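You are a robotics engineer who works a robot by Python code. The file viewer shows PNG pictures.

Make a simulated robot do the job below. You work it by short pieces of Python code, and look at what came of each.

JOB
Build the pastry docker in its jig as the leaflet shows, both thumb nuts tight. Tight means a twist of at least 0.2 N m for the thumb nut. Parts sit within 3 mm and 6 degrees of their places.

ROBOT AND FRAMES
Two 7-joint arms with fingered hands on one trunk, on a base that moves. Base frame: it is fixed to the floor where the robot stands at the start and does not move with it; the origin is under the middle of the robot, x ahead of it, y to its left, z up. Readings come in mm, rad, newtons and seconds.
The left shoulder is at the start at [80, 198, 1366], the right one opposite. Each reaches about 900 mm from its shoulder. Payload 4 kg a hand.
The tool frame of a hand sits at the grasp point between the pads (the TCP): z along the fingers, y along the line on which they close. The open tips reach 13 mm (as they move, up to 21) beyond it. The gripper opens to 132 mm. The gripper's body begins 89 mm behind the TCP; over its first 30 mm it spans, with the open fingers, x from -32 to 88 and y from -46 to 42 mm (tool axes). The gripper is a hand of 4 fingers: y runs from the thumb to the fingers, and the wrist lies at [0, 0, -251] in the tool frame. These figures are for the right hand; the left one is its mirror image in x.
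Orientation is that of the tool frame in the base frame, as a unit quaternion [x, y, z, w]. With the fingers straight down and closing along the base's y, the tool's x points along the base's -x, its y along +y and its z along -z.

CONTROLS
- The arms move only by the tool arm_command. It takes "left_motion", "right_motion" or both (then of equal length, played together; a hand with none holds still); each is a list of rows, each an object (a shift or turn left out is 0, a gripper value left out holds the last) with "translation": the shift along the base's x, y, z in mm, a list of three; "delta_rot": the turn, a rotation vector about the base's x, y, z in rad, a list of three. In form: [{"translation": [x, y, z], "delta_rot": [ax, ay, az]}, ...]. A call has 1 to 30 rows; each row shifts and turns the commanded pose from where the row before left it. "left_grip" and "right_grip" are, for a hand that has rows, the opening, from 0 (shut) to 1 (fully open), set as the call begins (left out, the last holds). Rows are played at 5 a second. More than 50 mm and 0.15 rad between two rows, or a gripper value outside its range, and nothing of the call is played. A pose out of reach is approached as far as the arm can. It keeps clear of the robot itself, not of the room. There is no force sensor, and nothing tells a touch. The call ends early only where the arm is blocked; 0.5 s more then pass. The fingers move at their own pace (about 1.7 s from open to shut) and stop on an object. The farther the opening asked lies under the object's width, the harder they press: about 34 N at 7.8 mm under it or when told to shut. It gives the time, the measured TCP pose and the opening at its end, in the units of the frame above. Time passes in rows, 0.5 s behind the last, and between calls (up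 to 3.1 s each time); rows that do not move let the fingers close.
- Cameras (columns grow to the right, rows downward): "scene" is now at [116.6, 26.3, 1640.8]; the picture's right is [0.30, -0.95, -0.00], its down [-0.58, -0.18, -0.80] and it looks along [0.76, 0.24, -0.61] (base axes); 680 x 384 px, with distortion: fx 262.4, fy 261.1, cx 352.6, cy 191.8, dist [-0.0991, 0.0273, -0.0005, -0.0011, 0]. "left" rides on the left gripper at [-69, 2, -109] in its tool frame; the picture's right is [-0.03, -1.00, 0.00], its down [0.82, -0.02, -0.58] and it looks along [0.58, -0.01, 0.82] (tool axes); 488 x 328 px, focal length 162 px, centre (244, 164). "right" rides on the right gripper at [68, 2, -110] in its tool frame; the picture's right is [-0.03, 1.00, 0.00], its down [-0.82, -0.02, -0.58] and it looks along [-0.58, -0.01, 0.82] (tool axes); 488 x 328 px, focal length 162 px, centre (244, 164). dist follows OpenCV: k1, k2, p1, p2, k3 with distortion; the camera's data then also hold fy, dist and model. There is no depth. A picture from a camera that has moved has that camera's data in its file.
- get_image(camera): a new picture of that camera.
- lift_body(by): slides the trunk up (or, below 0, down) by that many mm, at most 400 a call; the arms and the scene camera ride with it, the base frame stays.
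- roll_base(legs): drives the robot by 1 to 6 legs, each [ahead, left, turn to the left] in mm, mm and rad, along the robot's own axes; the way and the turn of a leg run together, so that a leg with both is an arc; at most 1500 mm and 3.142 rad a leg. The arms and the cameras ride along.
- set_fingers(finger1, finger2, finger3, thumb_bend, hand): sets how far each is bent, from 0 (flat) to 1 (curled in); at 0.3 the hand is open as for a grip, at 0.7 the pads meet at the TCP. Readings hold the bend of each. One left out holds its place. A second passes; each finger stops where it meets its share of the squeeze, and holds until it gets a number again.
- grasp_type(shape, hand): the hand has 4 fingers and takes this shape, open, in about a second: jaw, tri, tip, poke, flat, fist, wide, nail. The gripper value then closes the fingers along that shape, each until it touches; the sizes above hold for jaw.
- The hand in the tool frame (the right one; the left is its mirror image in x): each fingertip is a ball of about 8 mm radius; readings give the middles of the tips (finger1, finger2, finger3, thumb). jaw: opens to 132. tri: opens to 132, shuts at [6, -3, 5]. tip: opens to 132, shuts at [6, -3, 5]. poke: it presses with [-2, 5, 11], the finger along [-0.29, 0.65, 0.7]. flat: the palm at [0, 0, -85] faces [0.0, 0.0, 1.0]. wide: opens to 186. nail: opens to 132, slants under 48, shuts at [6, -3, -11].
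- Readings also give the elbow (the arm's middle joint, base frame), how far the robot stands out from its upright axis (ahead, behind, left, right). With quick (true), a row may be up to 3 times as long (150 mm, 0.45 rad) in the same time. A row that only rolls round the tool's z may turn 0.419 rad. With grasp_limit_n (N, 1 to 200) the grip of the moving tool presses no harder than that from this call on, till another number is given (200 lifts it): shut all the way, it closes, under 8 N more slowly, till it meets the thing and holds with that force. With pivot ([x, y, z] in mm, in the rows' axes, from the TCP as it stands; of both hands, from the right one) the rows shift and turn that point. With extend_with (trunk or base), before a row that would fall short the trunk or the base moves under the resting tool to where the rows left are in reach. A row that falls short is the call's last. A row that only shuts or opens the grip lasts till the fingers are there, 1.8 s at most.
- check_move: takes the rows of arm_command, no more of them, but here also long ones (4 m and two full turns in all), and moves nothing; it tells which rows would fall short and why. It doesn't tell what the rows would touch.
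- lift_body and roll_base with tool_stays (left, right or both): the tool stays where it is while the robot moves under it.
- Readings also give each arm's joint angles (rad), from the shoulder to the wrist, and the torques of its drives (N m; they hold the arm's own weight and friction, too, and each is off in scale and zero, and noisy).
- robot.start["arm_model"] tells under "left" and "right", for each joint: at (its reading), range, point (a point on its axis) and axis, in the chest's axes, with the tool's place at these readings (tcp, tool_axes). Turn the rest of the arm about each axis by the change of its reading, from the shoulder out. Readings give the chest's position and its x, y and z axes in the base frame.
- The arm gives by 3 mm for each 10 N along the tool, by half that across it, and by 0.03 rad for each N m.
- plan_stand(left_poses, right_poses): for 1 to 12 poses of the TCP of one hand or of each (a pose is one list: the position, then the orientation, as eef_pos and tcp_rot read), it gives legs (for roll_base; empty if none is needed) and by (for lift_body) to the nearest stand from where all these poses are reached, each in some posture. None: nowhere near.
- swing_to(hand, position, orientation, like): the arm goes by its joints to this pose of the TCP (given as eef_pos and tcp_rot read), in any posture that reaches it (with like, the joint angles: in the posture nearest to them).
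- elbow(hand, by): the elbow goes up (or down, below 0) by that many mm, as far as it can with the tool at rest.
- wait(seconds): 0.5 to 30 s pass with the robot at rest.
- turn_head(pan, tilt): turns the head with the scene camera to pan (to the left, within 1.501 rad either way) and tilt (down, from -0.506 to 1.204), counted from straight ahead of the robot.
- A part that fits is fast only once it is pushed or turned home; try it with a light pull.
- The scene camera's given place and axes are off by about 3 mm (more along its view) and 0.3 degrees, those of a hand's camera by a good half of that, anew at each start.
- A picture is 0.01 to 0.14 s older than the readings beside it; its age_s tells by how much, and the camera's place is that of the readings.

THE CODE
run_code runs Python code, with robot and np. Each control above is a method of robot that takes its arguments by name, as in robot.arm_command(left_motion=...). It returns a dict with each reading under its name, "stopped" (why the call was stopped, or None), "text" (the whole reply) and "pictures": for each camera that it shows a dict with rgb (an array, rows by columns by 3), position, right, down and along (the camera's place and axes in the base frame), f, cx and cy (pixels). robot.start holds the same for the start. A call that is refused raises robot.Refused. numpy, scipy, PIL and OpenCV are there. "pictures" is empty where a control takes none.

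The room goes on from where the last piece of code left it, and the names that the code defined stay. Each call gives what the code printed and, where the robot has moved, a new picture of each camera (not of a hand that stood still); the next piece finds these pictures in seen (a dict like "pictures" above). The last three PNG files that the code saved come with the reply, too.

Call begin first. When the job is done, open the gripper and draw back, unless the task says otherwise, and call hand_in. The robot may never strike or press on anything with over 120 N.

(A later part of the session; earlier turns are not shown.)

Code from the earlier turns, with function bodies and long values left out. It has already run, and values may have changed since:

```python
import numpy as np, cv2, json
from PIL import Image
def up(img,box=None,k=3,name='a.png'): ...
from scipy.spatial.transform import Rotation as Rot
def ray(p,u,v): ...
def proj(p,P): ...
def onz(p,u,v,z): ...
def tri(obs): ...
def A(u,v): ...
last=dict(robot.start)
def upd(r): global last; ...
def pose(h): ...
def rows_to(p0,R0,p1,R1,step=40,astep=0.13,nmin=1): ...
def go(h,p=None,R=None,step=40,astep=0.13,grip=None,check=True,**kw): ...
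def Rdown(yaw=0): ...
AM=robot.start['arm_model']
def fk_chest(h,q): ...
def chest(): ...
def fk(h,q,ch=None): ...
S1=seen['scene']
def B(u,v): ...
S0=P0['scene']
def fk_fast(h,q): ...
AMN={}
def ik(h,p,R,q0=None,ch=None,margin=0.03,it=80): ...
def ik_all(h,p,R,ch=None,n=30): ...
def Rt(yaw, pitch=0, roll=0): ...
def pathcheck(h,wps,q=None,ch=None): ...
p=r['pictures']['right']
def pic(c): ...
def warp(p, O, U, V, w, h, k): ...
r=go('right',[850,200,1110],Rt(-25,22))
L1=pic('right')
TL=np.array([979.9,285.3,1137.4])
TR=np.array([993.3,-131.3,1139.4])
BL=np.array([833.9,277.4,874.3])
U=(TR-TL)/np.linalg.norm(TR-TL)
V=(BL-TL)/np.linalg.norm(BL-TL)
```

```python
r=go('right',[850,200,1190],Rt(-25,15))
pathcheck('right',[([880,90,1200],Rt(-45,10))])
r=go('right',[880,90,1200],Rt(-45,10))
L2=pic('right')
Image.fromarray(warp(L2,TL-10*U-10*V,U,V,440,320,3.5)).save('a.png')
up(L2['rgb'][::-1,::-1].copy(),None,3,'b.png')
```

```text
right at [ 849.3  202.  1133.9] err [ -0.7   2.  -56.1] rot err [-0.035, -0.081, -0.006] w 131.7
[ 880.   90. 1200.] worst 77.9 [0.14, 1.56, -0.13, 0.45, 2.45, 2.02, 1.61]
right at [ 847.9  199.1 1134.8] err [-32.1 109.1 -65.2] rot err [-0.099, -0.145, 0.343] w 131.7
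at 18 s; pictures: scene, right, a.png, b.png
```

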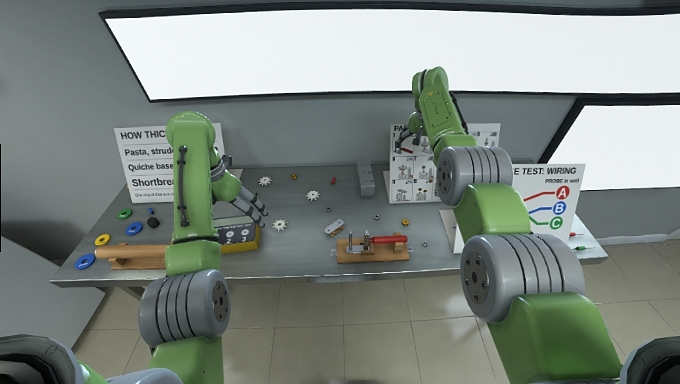

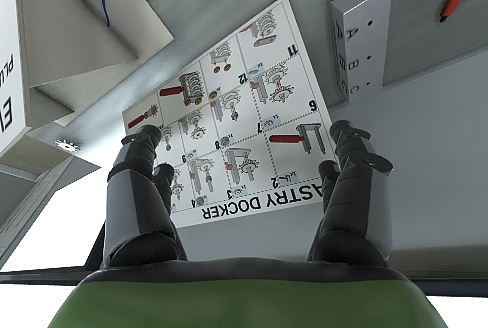

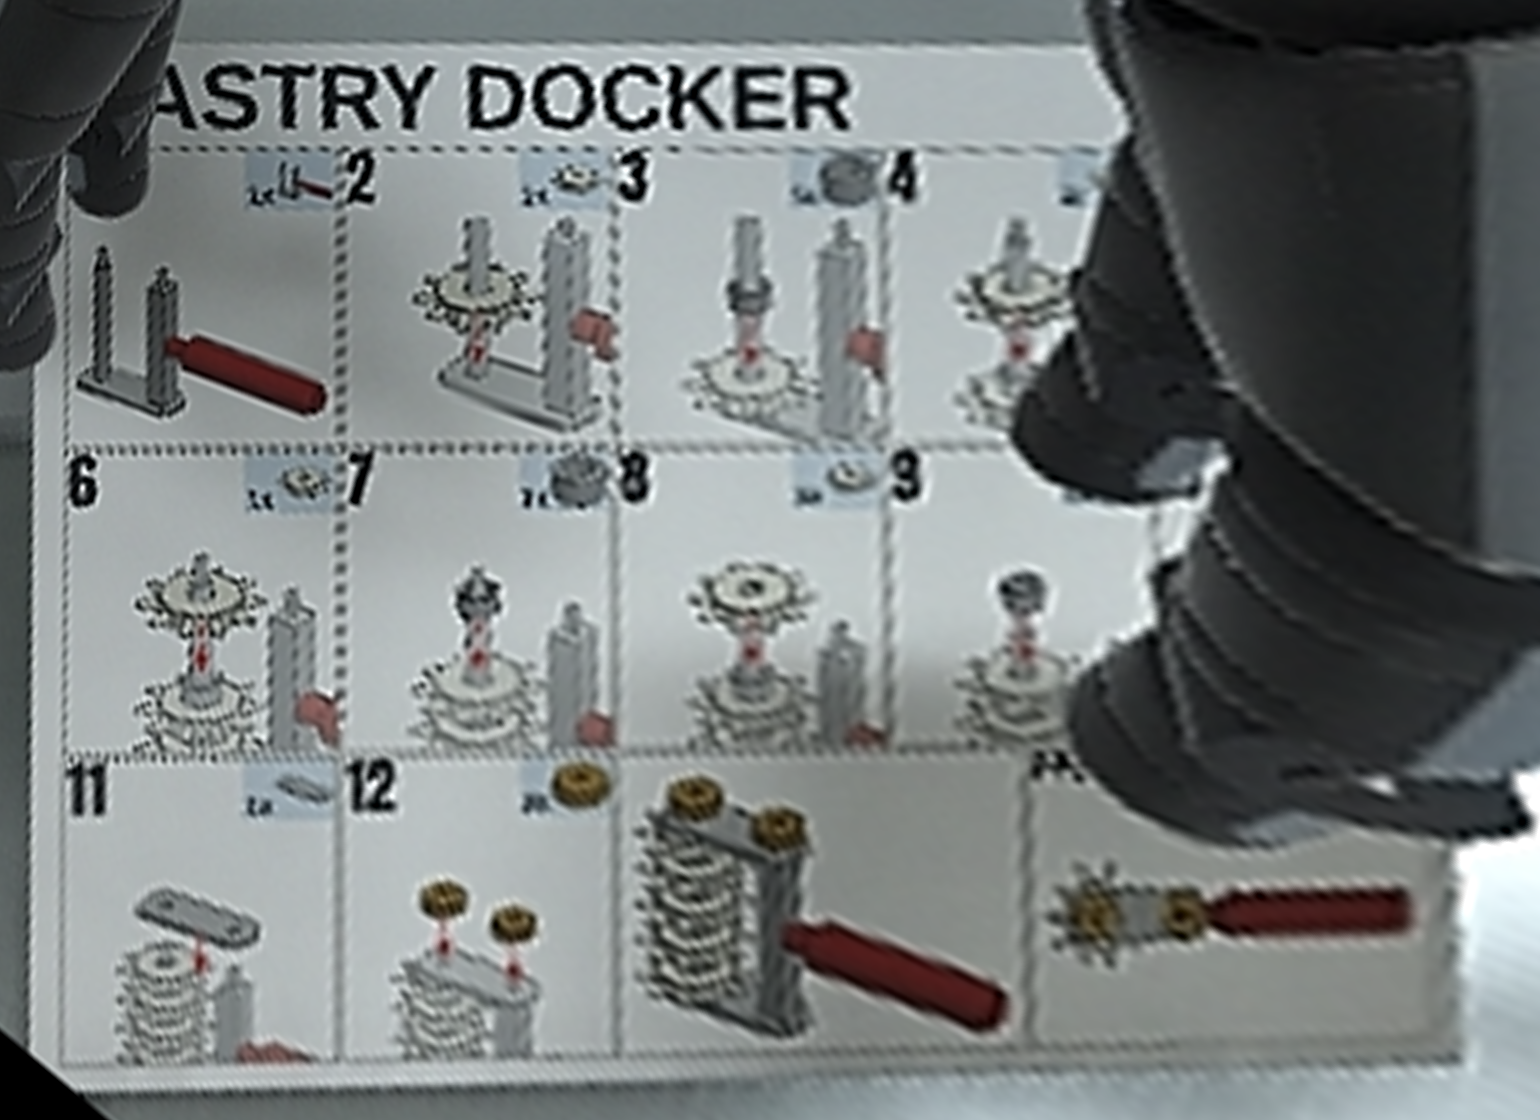

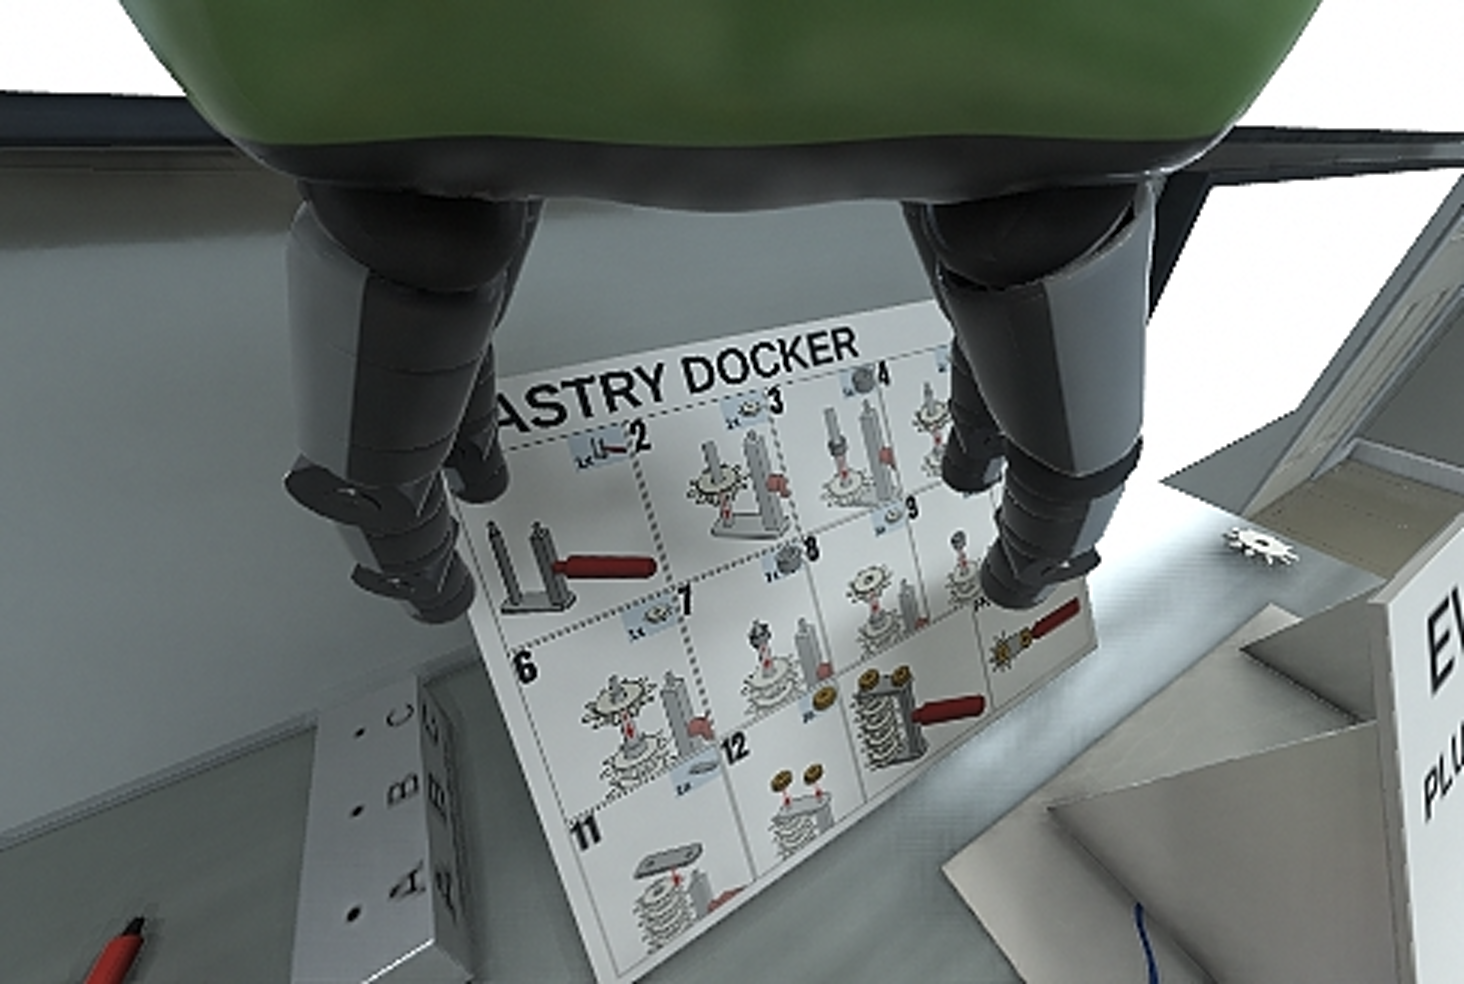

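```python
class Short(Exception):pass
def feasible(h,p,R):
    p0,R0=pose(h);q=np.array(last[h+'_joint angles']);p=np.array(p,float)
    rv=(R*R0.inv()).as_rotvec();n=int(max(2,np.linalg.norm(p-p0)/20,np.linalg.norm(rv)/0.08));worst=0
    for k in range(1,n+1):
        q,ep,er=ik(h,p0+(p-p0)*k/n,Rot.from_rotvec(rv*k/n)*R0,q,margin=0.0);worst=max(worst,ep,er*300)
    return worst,q
def go(h,p=None,R=None,step=40,astep=0.13,grip=None,check=True,tol=6,quiet=False,**kw):
    p0,R0=pose(h)
    if p is None:p=p0
    if R is None:R=R0
    p=np.array(p,float)
    rows=rows_to(p0,R0,p,R,step,astep)
    if check:
        w,q=feasible(h,p,R)
        if w>5: raise Short(f'not feasible {w:.1f} q={np.round(q,2).tolist()}')
    r=None
    for i in range(0,len(rows),30):
        a={h+'_motion':rows[i:i+30]}
        if grip is not None:a[h+'_grip']=grip
        r=upd(robot.arm_command(**a,**kw))
        if r['stopped']:break
    p2,R2=pose(h)
    e=p2-p;er=(R2*R.inv()).as_rotvec()
    if not quiet: print(h,'at',p2,'err',e,'rot err',np.round(er,3).tolist(),'w',last[h+'_grip_width'])
    if r['stopped'] or np.linalg.norm(e)>tol or np.linalg.norm(er)>0.06:
        print(r['text']);raise Short('fell short')
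    return r
go('right',[790,200,1200],Rt(-20,45))
go('right',[650,230,1230],Rt(0,45))
r=upd(robot.roll_base(legs=[[60,-1000,0]]))
r=upd(robot.turn_head(pan=0.35,tilt=0.8))
print(r['text'])
```

```text
right at [ 788.5  199.8 1201. ] err [-1.5 -0.2  1. ] rot err [0.003, -0.001, 0.0] w 131.7
right at [ 649.4  229.8 1231.1] err [-0.6 -0.2  1.1] rot err [-0.002, -0.003, -0.001] w 131.7
t: 28.7
left_eef_pos: [623.9, -271.7, 1118.8]
left_tcp_rot: [-0.003, 1.0, 0.0, -0.001]
left_grip_width: 132.1
left_shape: jaw
left_bend: [0.3, 0.3, 0.3, 0.3]
left_fingertips: [[-18.2, 74.3, 5.4], [17.8, 74.1, 5.4], [18.0, -73.7, 5.3], [-17.6, -74.2, 5.2]]
left_joint angles: [0.234, 0.035, 1.691, 0.34, 1.316, -2.882, 2.651]
left_joint torques: [2.7, 17.26, 12.8, 7.02, -0.06, -0.01, 0.17]
left_elbow: [341.6, -341.0, 1259.6]
right_eef_pos: [712.5, -766.1, 1230.1]
right_tcp_rot: [-0.003, 0.925, 0.001, 0.381]
right_grip_width: 131.7
right_shape: jaw
right_bend: [0.3, 0.3, 0.3, 0.3]
right_fingertips: [[17.9, 74.0, 5.6], [-18.2, 74.5, 5.0], [-18.2, -73.6, 5.1], [17.7, -74.2, 4.9]]
right_joint angles: [-0.014, 0.229, 0.777, 1.745, 2.087, 2.578, 0.531]
right_joint torques: [0.08, 14.65, 8.77, 4.51, -0.12, -0.3, -0.02]
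right_elbow: [381.1, -770.1, 1141.4]
trunk travel left (down, up): [-774.0, 66.0]
robot x, y, heading: [103.2, -575.1, 0.008]
stands out: [639.0, 275.0, 386.0, 275.0]
chest position: [104.8, -576.0, 1363.6]
chest axes: [[1.0, 0.005, -0.0025], [-0.005, 1.0, -0.0003], [0.0025, 0.0003, 1.0]]
head pan, tilt: [0.351, 0.798]
at 29 s; pictures: scene, right, left
```

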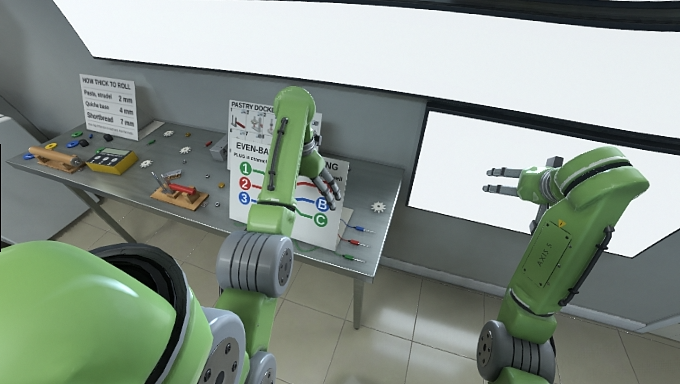

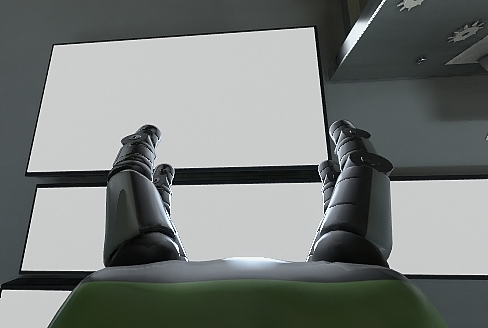

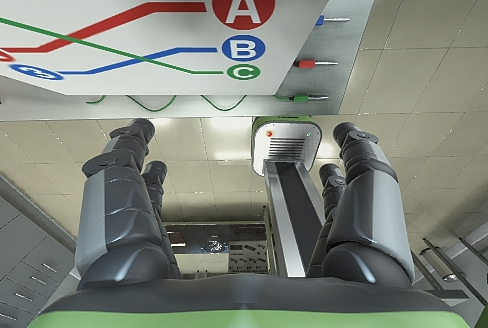

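```python
R1p=seen['right'];S2=seen['scene']
up(R1p['rgb'][::-1,::-1].copy(),(0,200,200,328),6,'b.png')
go('right',[800,-620,1150],Rt(45,15))
R2p=pic('right')
up(R2p['rgb'][::-1,::-1].copy(),None,3,'a.png')
```

```text
right at [ 800.4 -618.6 1149.2] err [ 0.4  1.4 -0.8] rot err [0.005, -0.001, 0.001] w 131.7
at 31 s; pictures: scene, right, b.png, a.png
```

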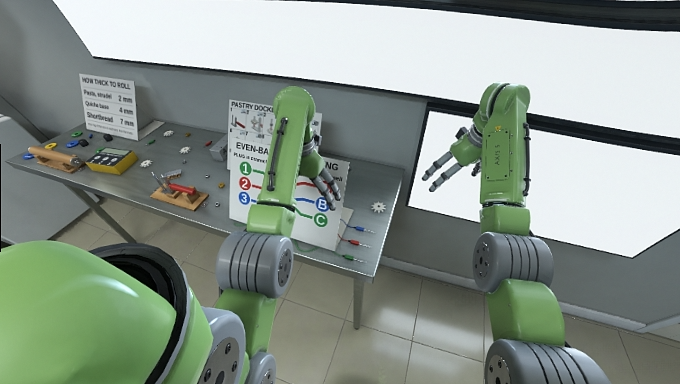

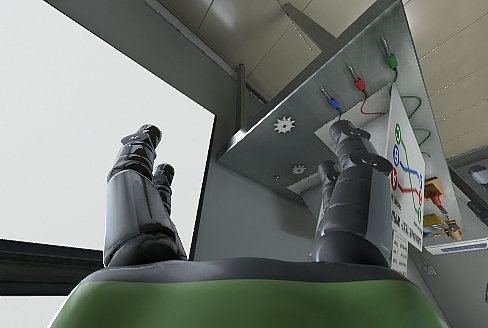

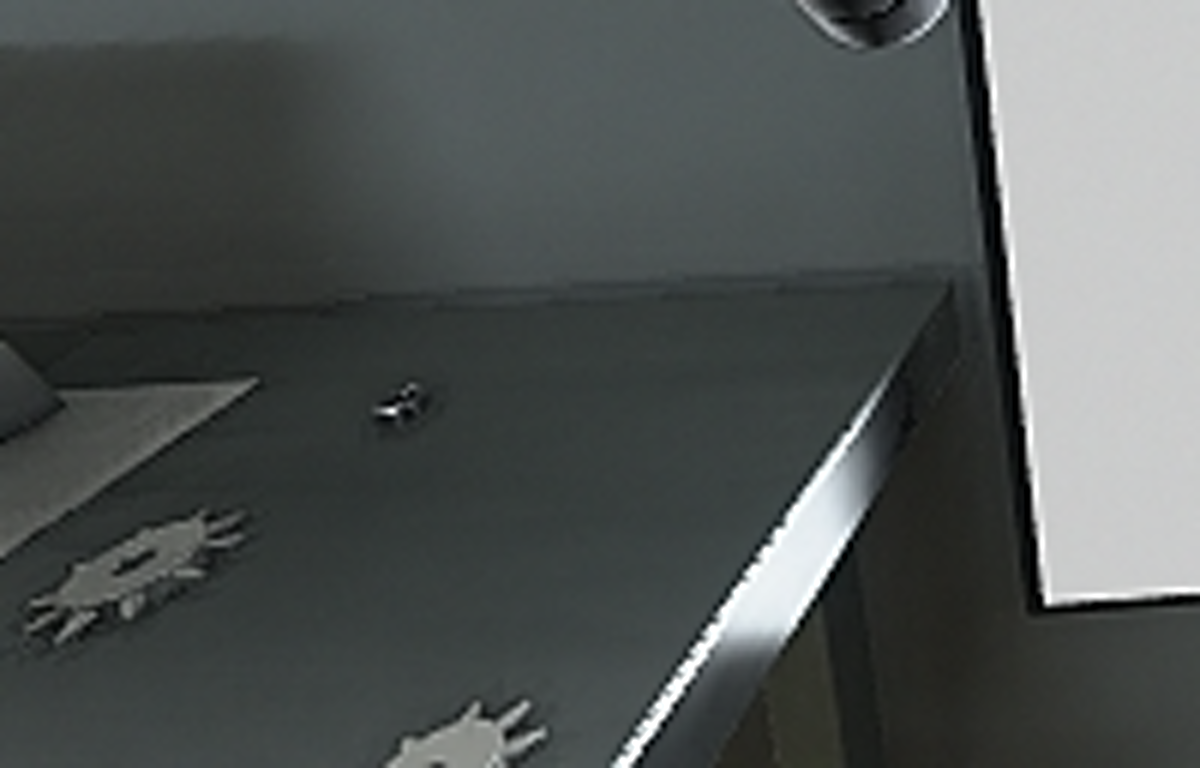

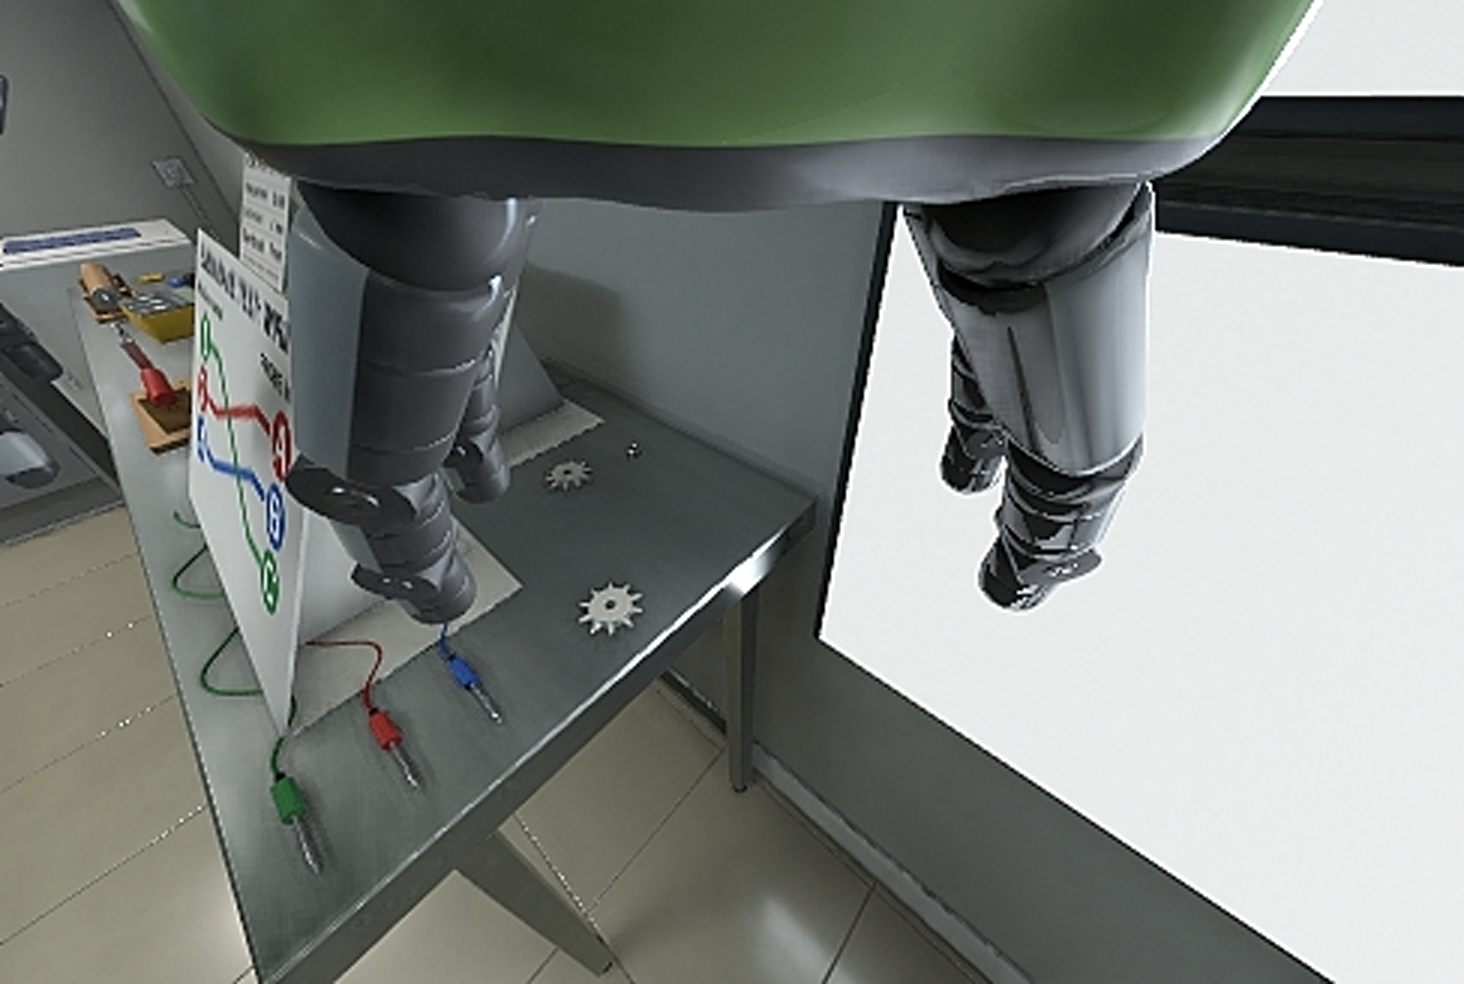

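```python
def F(u,v,k=3,x0=0,y0=0): return 487-(x0+(u+0.5)/k-0.5),327-(y0+(v+0.5)/k-0.5)
print('w4',tri([(R2p,*F(610,604)),(S2,379,207),(L2,*F(1261,545))]))
print('w5',tri([(R2p,*F(568,473)),(R1p,*F(130,565,6,0,200))]))
print('sp4',tri([(R2p,*F(633,450)),(R1p,*F(402,402,6,0,200))]))
print('corner back',tri([(R2p,*F(815,498)),(R1p,*F(952,282,6,0,200))]))
print('corner front',onz(S2,373,276,868))
print('leaflet foot back',onz(R2p,*F(604,421),868),'sign foot back',onz(R2p,*F(523,586),868),'sign foot front',onz(R2p,*F(283,738),868))
print('blue',onz(R2p,*F(500,722),872))
```

```text
w4 (array([ 854.5, -413.5,  875.3]), [2.3, 2.7, 1.6])
w5 (array([ 934.2, -211.2,  877.9]), [1.4, 1.4])
sp4 (array([1018.2, -232.8,  878.1]), [0.1, 0.1])
corner back (array([1111.4, -456.7,  868.1]), [2.0, 2.0])
corner front [ 582.4 -478.3  868. ]
leaflet foot back [1042.8 -130.4  868. ] sign foot back [ 811.6 -326.   868. ] sign foot front [ 617.4 -328.4  868. ]
blue [ 734.4 -437.7  872. ]
at 31 s; pictures: none, as the robot has not moved
```

```python
go('right',[700,-770,1230],Rt(0,45))
r=upd(robot.lift_body(by=45))
r=upd(robot.roll_base(legs=[[0,1000,0]]))
r=upd(robot.turn_head(pan=0.0,tilt=0.95))
print(r['text']); print(r['right_tcp_rot'],r['right_eef_pos'])
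```

```text
right at [ 699.8 -770.8 1232.7] err [-0.2 -0.8  2.7] rot err [0.003, -0.005, 0.003] w 131.7
t: 41.2
left_eef_pos: [626.8, 699.3, 1164.4]
left_tcp_rot: [0.003, 1.0, 0.0, -0.001]
left_grip_width: 132.1
left_shape: jaw
left_bend: [0.3, 0.3, 0.3, 0.3]
left_fingertips: [[-18.2, 74.3, 5.4], [17.8, 74.1, 5.4], [18.0, -73.7, 5.3], [-17.6, -74.2, 5.2]]
left_joint angles: [0.234, 0.033, 1.691, 0.342, 1.314, -2.88, 2.651]
left_joint torques: [2.56, 17.41, 12.98, 7.04, -0.01, 0.03, 0.15]
left_elbow: [346.8, 635.8, 1304.3]
right_eef_pos: [698.5, 200.5, 1277.0]
right_tcp_rot: [0.004, 0.924, -0.001, 0.383]
right_grip_width: 131.7
right_shape: jaw
right_bend: [0.3, 0.3, 0.3, 0.3]
right_fingertips: [[17.9, 74.0, 5.6], [-18.2, 74.5, 5.0], [-18.2, -73.6, 5.1], [17.7, -74.2, 4.9]]
right_joint angles: [-0.003, 0.182, 0.819, 1.77, 2.056, 2.62, 0.492]
right_joint torques: [0.08, 14.06, 8.68, 4.41, -0.13, -0.29, -0.02]
right_elbow: [373.3, 201.7, 1185.2]
trunk travel left (down, up): [-819.0, 21.0]
robot x, y, heading: [101.7, 403.1, -0.008]
stands out: [626.0, 275.0, 386.0, 280.0]
chest position: [106.4, 400.0, 1409.6]
chest axes: [[1.0, -0.0054, -0.0025], [0.0054, 1.0, -0.0004], [0.0025, 0.0003, 1.0]]
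head pan, tilt: [-0.002, 0.951]
[0.004, 0.924, -0.001, 0.383] [698.5, 200.5, 1277.0]
at 41 s; pictures: scene, right, left
```

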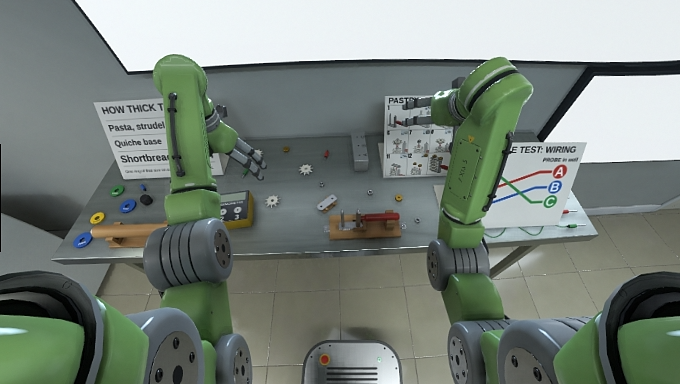

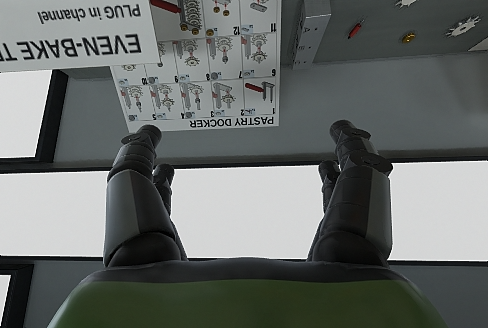

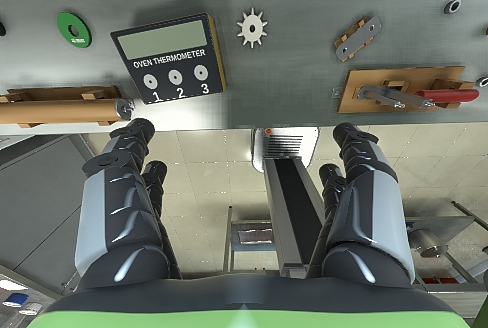

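```python
S3=seen['scene']
Image.fromarray(warp(seen['right'],TL-10*U-10*V,U,V,440,320,3.0)).save('c.png')
pathcheck('right',[([600,300,1150],Rt(0,15)),([570,400,1060],Rt(0,0)),([610,400,1060],Rt(-45,0)),([610,450,1060],Rt(-90,0))])
pathcheck('right',[([600,300,1150],Rt(0,15)),([570,400,1060],Rt(0,0)),([610,400,1060],Rt(45,0)),([610,450,1060],Rt(90,0))])
go('right',[600,300,1150],Rt(0,15))
go('right',[570,400,1060],Rt(0,0))
J=[pic('right')]
up(J[0]['rgb'][::-1,::-1].copy(),(120,100,370,328),5,'a.png')
```

```text
[ 600.  300. 1150.] worst 0.0 [-0.28, -0.31, 1.45, 1.17, 1.77, 2.86, 0.5]
[ 570.  400. 1060.] worst 0.0 [-0.48, -0.1, 1.21, 0.95, 1.85, 2.86, 0.75]
[ 610.  400. 1060.] worst 0.0 [-0.44, 0.11, 0.99, 0.96, 1.84, 2.86, 1.49]
[ 610.  450. 1060.] worst 0.0 [-0.53, 0.26, 0.81, 0.98, 1.84, 2.86, 2.37]
[ 600.  300. 1150.] worst 0.0 [-0.28, -0.31, 1.45, 1.17, 1.77, 2.86, 0.5]
[ 570.  400. 1060.] worst 0.0 [-0.48, -0.1, 1.21, 0.95, 1.85, 2.86, 0.75]
[ 610.  400. 1060.] worst 0.0 [-0.44, 0.04, 1.2, 0.74, 2.06, 2.63, 0.13]
[ 610.  450. 1060.] worst 0.0 [-0.53, 0.14, 1.21, 0.57, 2.18, 2.47, -0.44]
right at [ 600.9  299.5 1150. ] err [ 0.9 -0.5  0. ] rot err [0.0, 0.001, 0.0] w 131.7
right at [ 568.8  402.3 1057.6] err [-1.2  2.3 -2.4] rot err [-0.004, -0.006, -0.002] w 131.7
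at 45 s; pictures: scene, right, c.png, a.png
```

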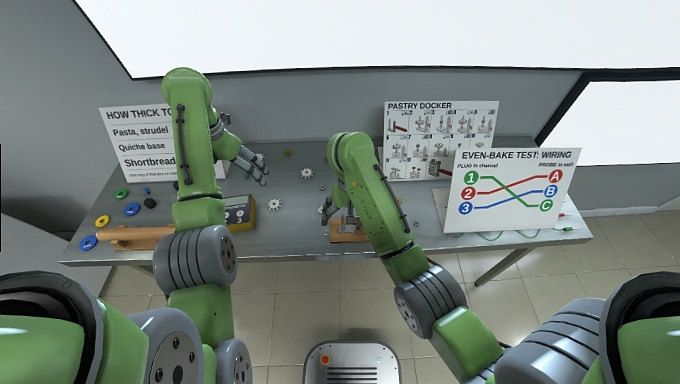

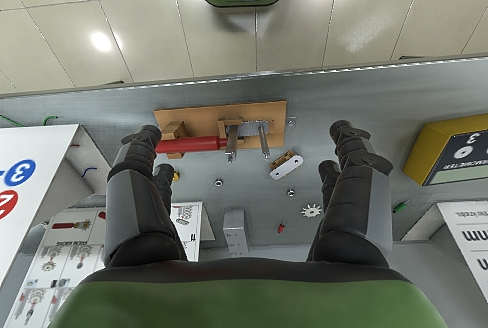

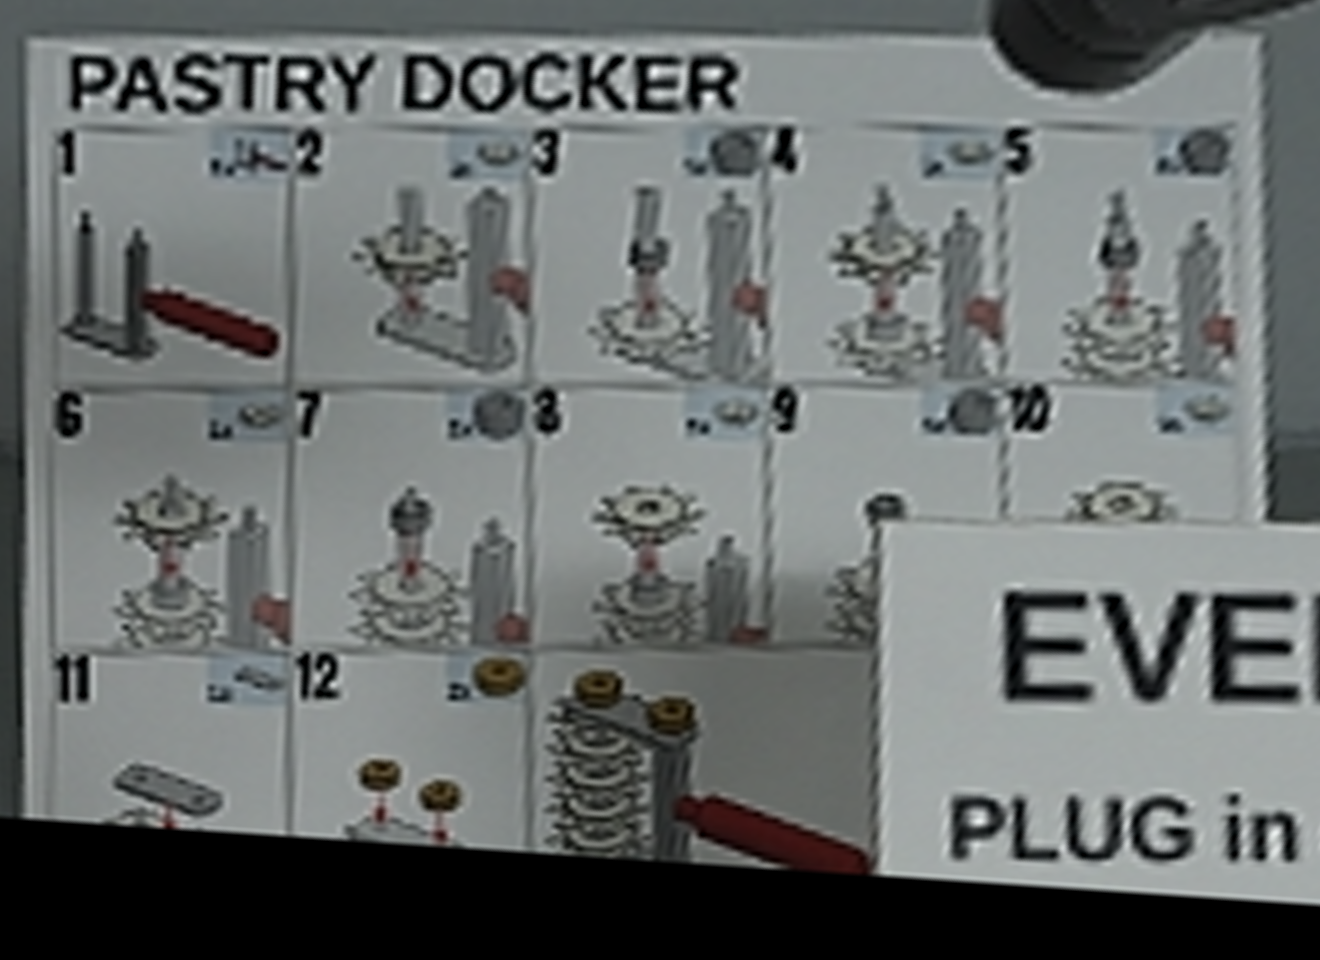

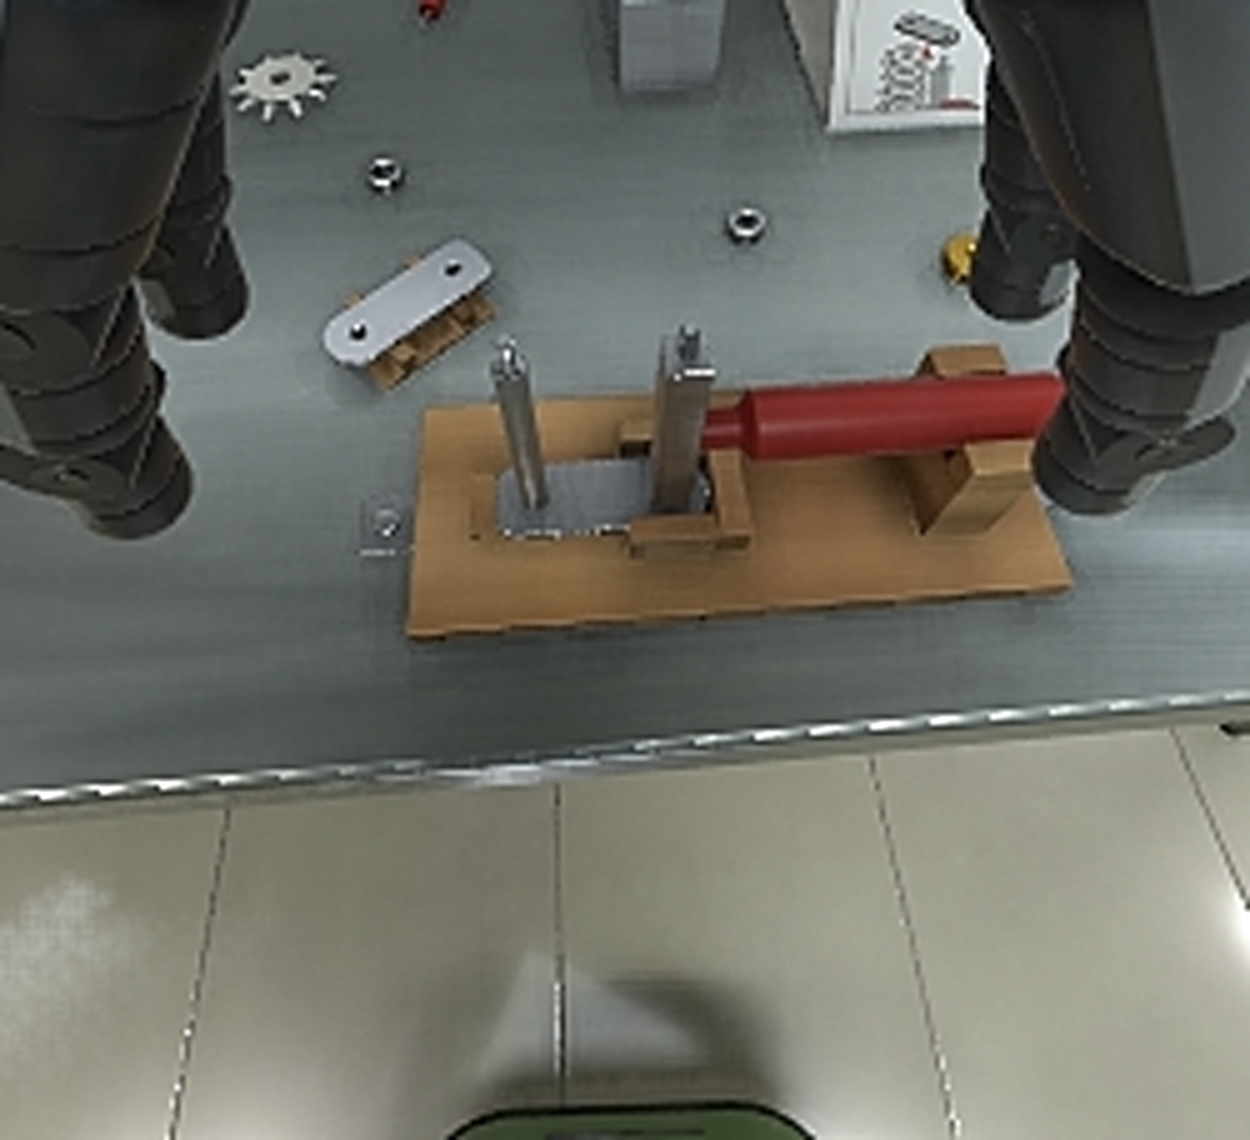

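```python
def pic(c):
    r=robot.get_image(camera=c);upd(r);p=dict(r['pictures'][c])
    if c!='scene': p['tcp']=np.array(last[c+'_eef_pos']);p['q']=np.array(last[c+'_tcp_rot']);p['hand']=c;p['tips']=np.array(last[c+'_fingertips'])
    return p
def G(u,v): return F(u,v,5,120,100)
print('axle',tri([(J[0],*G(506,345)),(S1,*B(552,585))]))
print('post',tri([(J[0],*G(688,330)),(S1,*B(634,582))]))
print('axle base',tri([(J[0],*G(535,503)),(S1,*B(552,677))]))
print('plate holes',tri([(J[0],*G(357,332)),(S1,*B(444,579))]),tri([(J[0],*G(452,270)),(S1,*B(501,544))]))
r=robot.get_image(camera='right');print(r.keys())
J=[pic('right')]
go('right',[620,430,1040],Rt(0,0));J.append(pic('right'))
go('right',[620,440,1040],Rt(-50,0));J.append(pic('right'))
go('right',[615,460,1040],Rt(-90,0));J.append(pic('right'))
def flip(p): return p['rgb'][::-1,::-1].copy()
up(flip(J[1]),(120,100,370,328),4,'a.png');up(flip(J[2]),(120,100,370,328),4,'b.png');up(flip(J[3]),(120,100,370,328),4,'c.png')
```

```text
axle (array([612.9, 429. , 998.1]), [0.3, 0.3])
post (array([651.7, 376.5, 946.4]), [0.2, 0.2])
axle base (array([616.1, 430.1, 889.6]), [0.4, 0.4])
plate holes (array([690.6, 504.7, 895. ]), [0.9, 0.9]) (array([710.5, 465.5, 909. ]), [0.9, 0.9])
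dict_keys(['stopped', 'text', 'taken', 'pictures'])
right at [ 622.1  429.6 1039.7] err [ 2.1 -0.4 -0.3] rot err [-0.002, 0.006, 0.002] w 131.7
right at [ 620.5  437.9 1043.3] err [ 0.5 -2.1  3.3] rot err [-0.004, -0.003, -0.001] w 131.7
right at [ 612.2  461.3 1041.7] err [-2.8  1.3  1.7] rot err [0.003, 0.0, 0.004] w 131.7
at 49 s; pictures: scene, right, a.png, b.png, c.png
```

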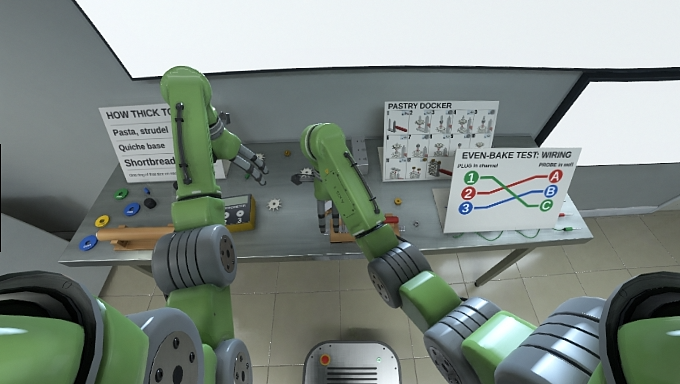

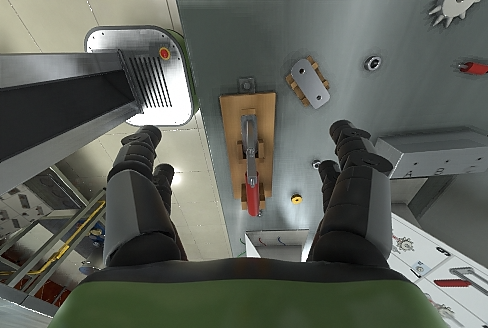

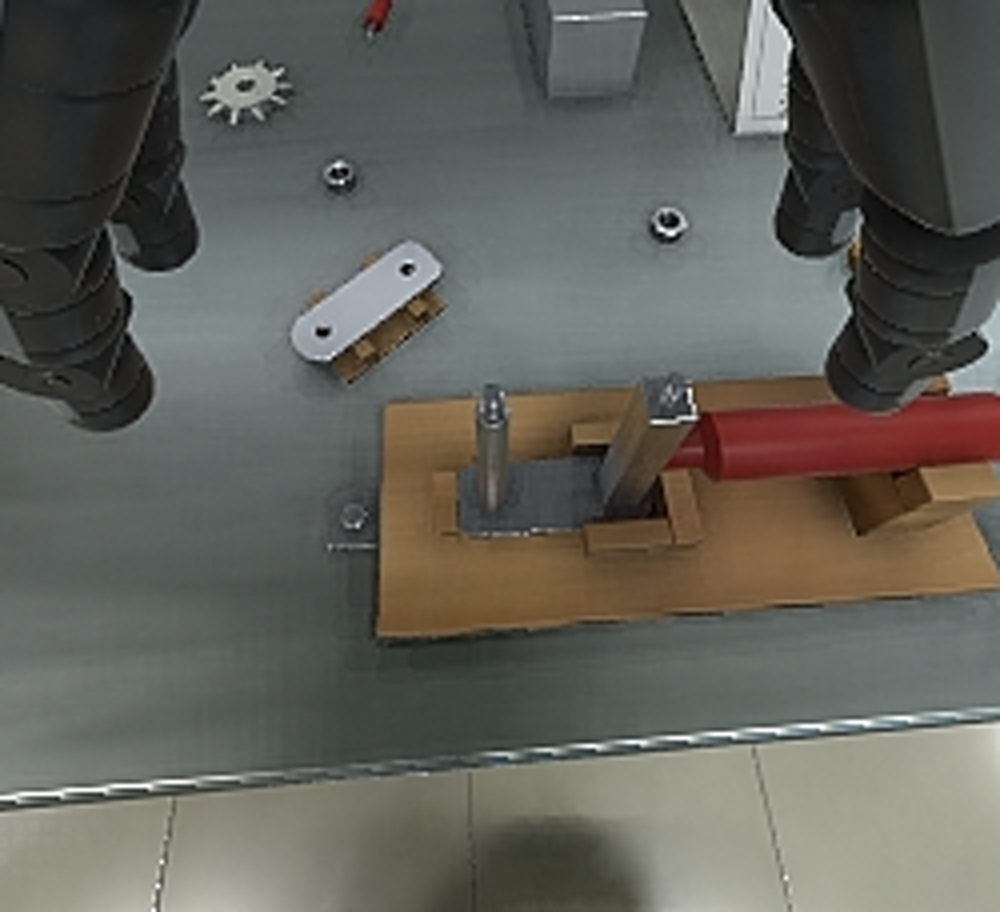

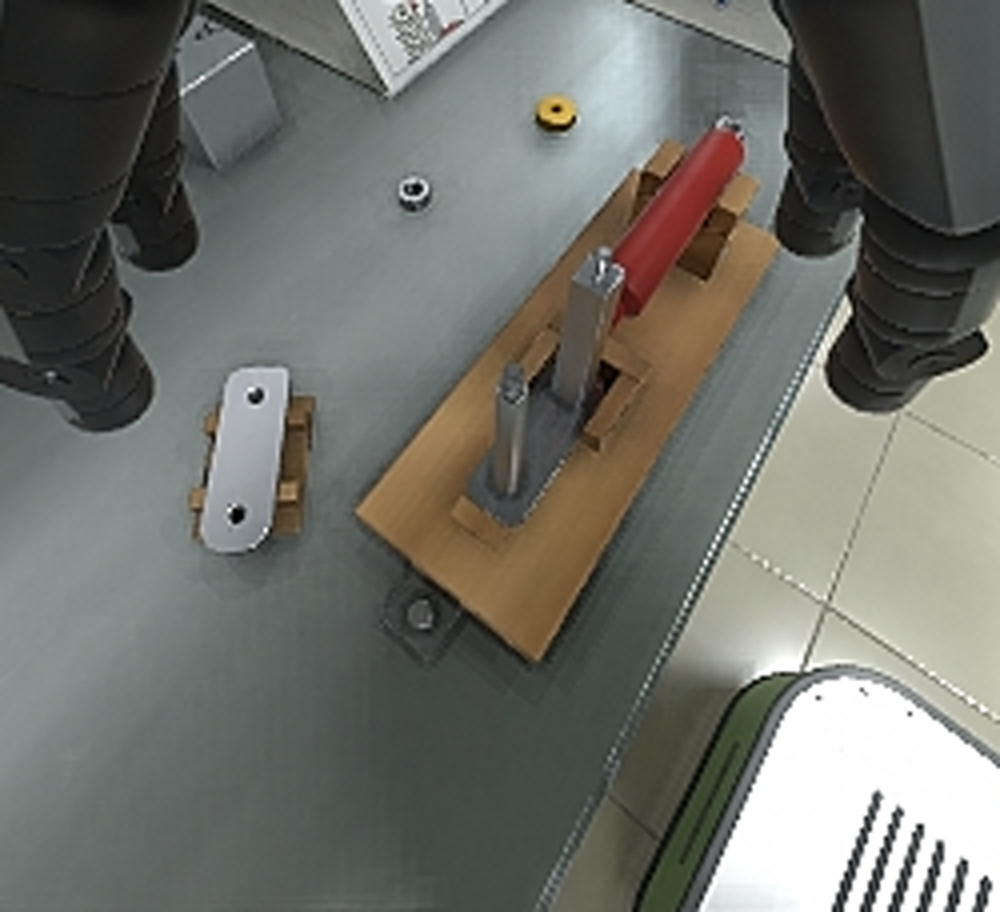

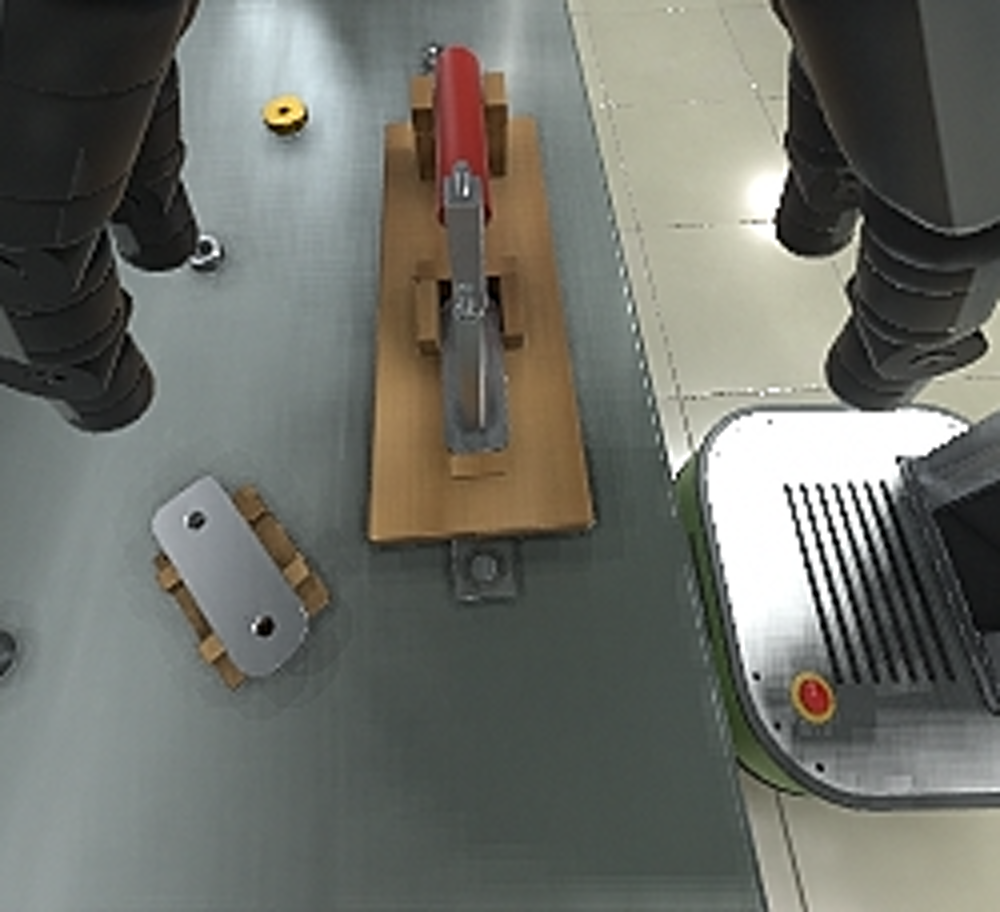

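```python
def H(u,v): return F(u,v,4,120,100)
obs={
'h1':{0:G(357,332),1:H(323,331),2:H(237,514),3:H(264,626)},
'h2':{0:G(452,270),1:H(408,269),2:H(255,396),3:H(196,520)},
'sp3':{0:G(745,222),1:H(668,221),2:H(415,189)},
'nut':{2:H(556,109),3:H(284,111)},
'cFL':{0:G(407,633),1:H(376,635),2:H(539,658),3:H(594,524)},
'cBL':{0:G(424,410),1:H(385,405),2:H(355,513),3:H(369,540)},
'screw':{0:G(387,522),1:H(353,517),2:H(420,613),3:H(484,567)},
'axle':{0:G(506,345),1:H(492,390),2:H(513,371),3:H(467,291)},
'post':{0:G(688,330),1:H(675,381),2:H(604,255),3:H(462,168)},
}
for n,o in obs.items(): print(n,tri([(J[i],*uv) for i,uv in o.items()]))
for p in J:
    Rc=np.array([p['right'],p['down'],p['along']]).T;Rtool=Rot.from_quat(p['q']).as_matrix()
    print(Rtool.T@(p['position']-p['tcp']),np.round(Rtool.T@Rc,4).tolist())
r=upd(robot.wait(seconds=1));print(r['text'])
```

```text
h1 (array([693.6, 504.8, 890.3]), [1.6, 0.9, 0.7, 0.9])
h2 (array([726.5, 468.7, 889.6]), [1.9, 1.1, 0.9, 0.7])
sp3 (array([755.1, 336.3, 885.6]), [1.4, 0.7, 0.9])
nut (array([733.1, 235. , 884.5]), [0.4, 0.4])
cFL (array([573.9, 471.3, 885.7]), [0.9, 0.2, 1.8, 0.8])
cBL (array([660.9, 475.6, 881.7]), [1.4, 0.6, 0.6, 0.7])
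screw (array([616.6, 485.5, 876.8]), [1.3, 0.8, 1.4, 0.6])
axle (array([619.8, 429.5, 989.6]), [1.5, 0.4, 1.0, 0.2])
post (array([621.4, 381.6, 990.9]), [0.8, 0.5, 0.7, 0.2])
[  68.1    2.  -109. ] [[-0.0261, -0.8163, -0.577], [0.9997, -0.022, -0.0142], [-0.0011, -0.5772, 0.8166]]
[  71.     1.1 -109.4] [[-0.0269, -0.8147, -0.5793], [0.9996, -0.023, -0.0141], [-0.0019, -0.5795, 0.8151]]
[  69.3    1.4 -110.3] [[-0.0257, -0.8165, -0.5767], [0.9996, -0.0213, -0.0144], [-0.0006, -0.577, 0.8168]]
[  68.9    2.7 -110. ] [[-0.0266, -0.8164, -0.5769], [0.9997, -0.0212, -0.0162], [0.001, -0.5771, 0.8167]]
t: 50.2
left_eef_pos: [626.4, 700.8, 1167.1]
left_tcp_rot: [0.003, 1.0, -0.001, -0.001]
left_grip_width: 132.1
left_shape: jaw
left_bend: [0.3, 0.3, 0.3, 0.3]
left_fingertips: [[-18.2, 74.3, 5.4], [17.8, 74.1, 5.4], [18.0, -73.7, 5.3], [-17.6, -74.2, 5.2]]
left_joint angles: [0.234, -0.009, 1.62, 0.445, 1.281, -2.847, 2.618]
left_joint torques: [2.51, 17.13, 13.26, 7.05, 0.0, 0.0, 0.17]
left_elbow: [343.6, 635.2, 1308.2]
right_eef_pos: [613.3, 461.5, 1041.1]
right_tcp_rot: [0.706, 0.709, 0.001, -0.001]
right_grip_width: 131.7
right_shape: jaw
right_bend: [0.3, 0.3, 0.3, 0.3]
right_fingertips: [[17.9, 74.0, 5.6], [-18.2, 74.5, 5.0], [-18.2, -73.6, 5.1], [17.7, -74.2, 4.9]]
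right_joint angles: [-0.546, 0.342, 0.534, 1.143, 1.991, 2.704, 2.527]
right_joint torques: [0.07, 17.97, 10.26, 6.5, -0.08, -0.02, -0.01]
right_elbow: [358.8, 309.4, 1195.1]
trunk travel left (down, up): [-842.0, -3.0]
robot x, y, heading: [101.7, 403.1, -0.008]
stands out: [617.0, 275.0, 387.0, 289.0]
chest position: [107.2, 402.1, 1432.4]
chest axes: [[1.0, -0.0054, -0.0026], [0.0054, 1.0, -0.001], [0.0026, 0.001, 1.0]]
head pan, tilt: [-0.002, 0.951]
at 50 s; pictures: scene
```

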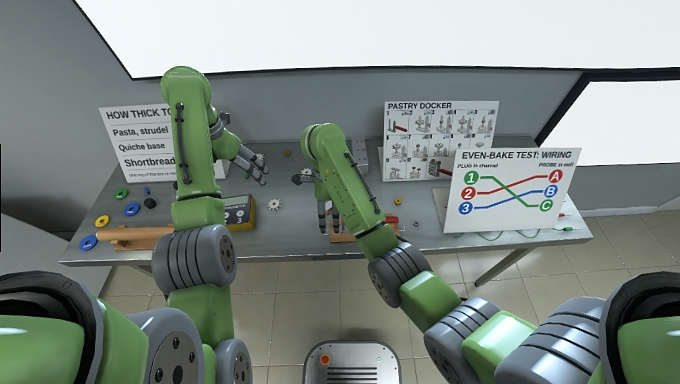

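```python
def settle(t=1.0): return upd(robot.wait(seconds=t))
def shot(c,t=1.0):
    settle(t);return pic(c)
go('left',[600,720,1150],Rt(0,40))
go('right',[680,470,1070],Rt(-60,0))
r=upd(robot.roll_base(legs=[[0,300,0]]))
K=[shot('right')]
print(last['text'][:0],pose('right')[0],last['chest position'])
up(flip(K[0]),None,3,'a.png')
```

```text
left at [ 599.3  719.8 1146.4] err [-0.7 -0.2 -3.6] rot err [0.001, -0.002, 0.003] w 132.1
right at [ 681.2  470.  1070.2] err [1.2 0.  0.2] rot err [0.003, 0.001, -0.0] w 131.7
 [ 681.4  773.5 1070.8] [106.8, 703.2, 1420.6]
at 58 s; pictures: scene, right, left, a.png
```

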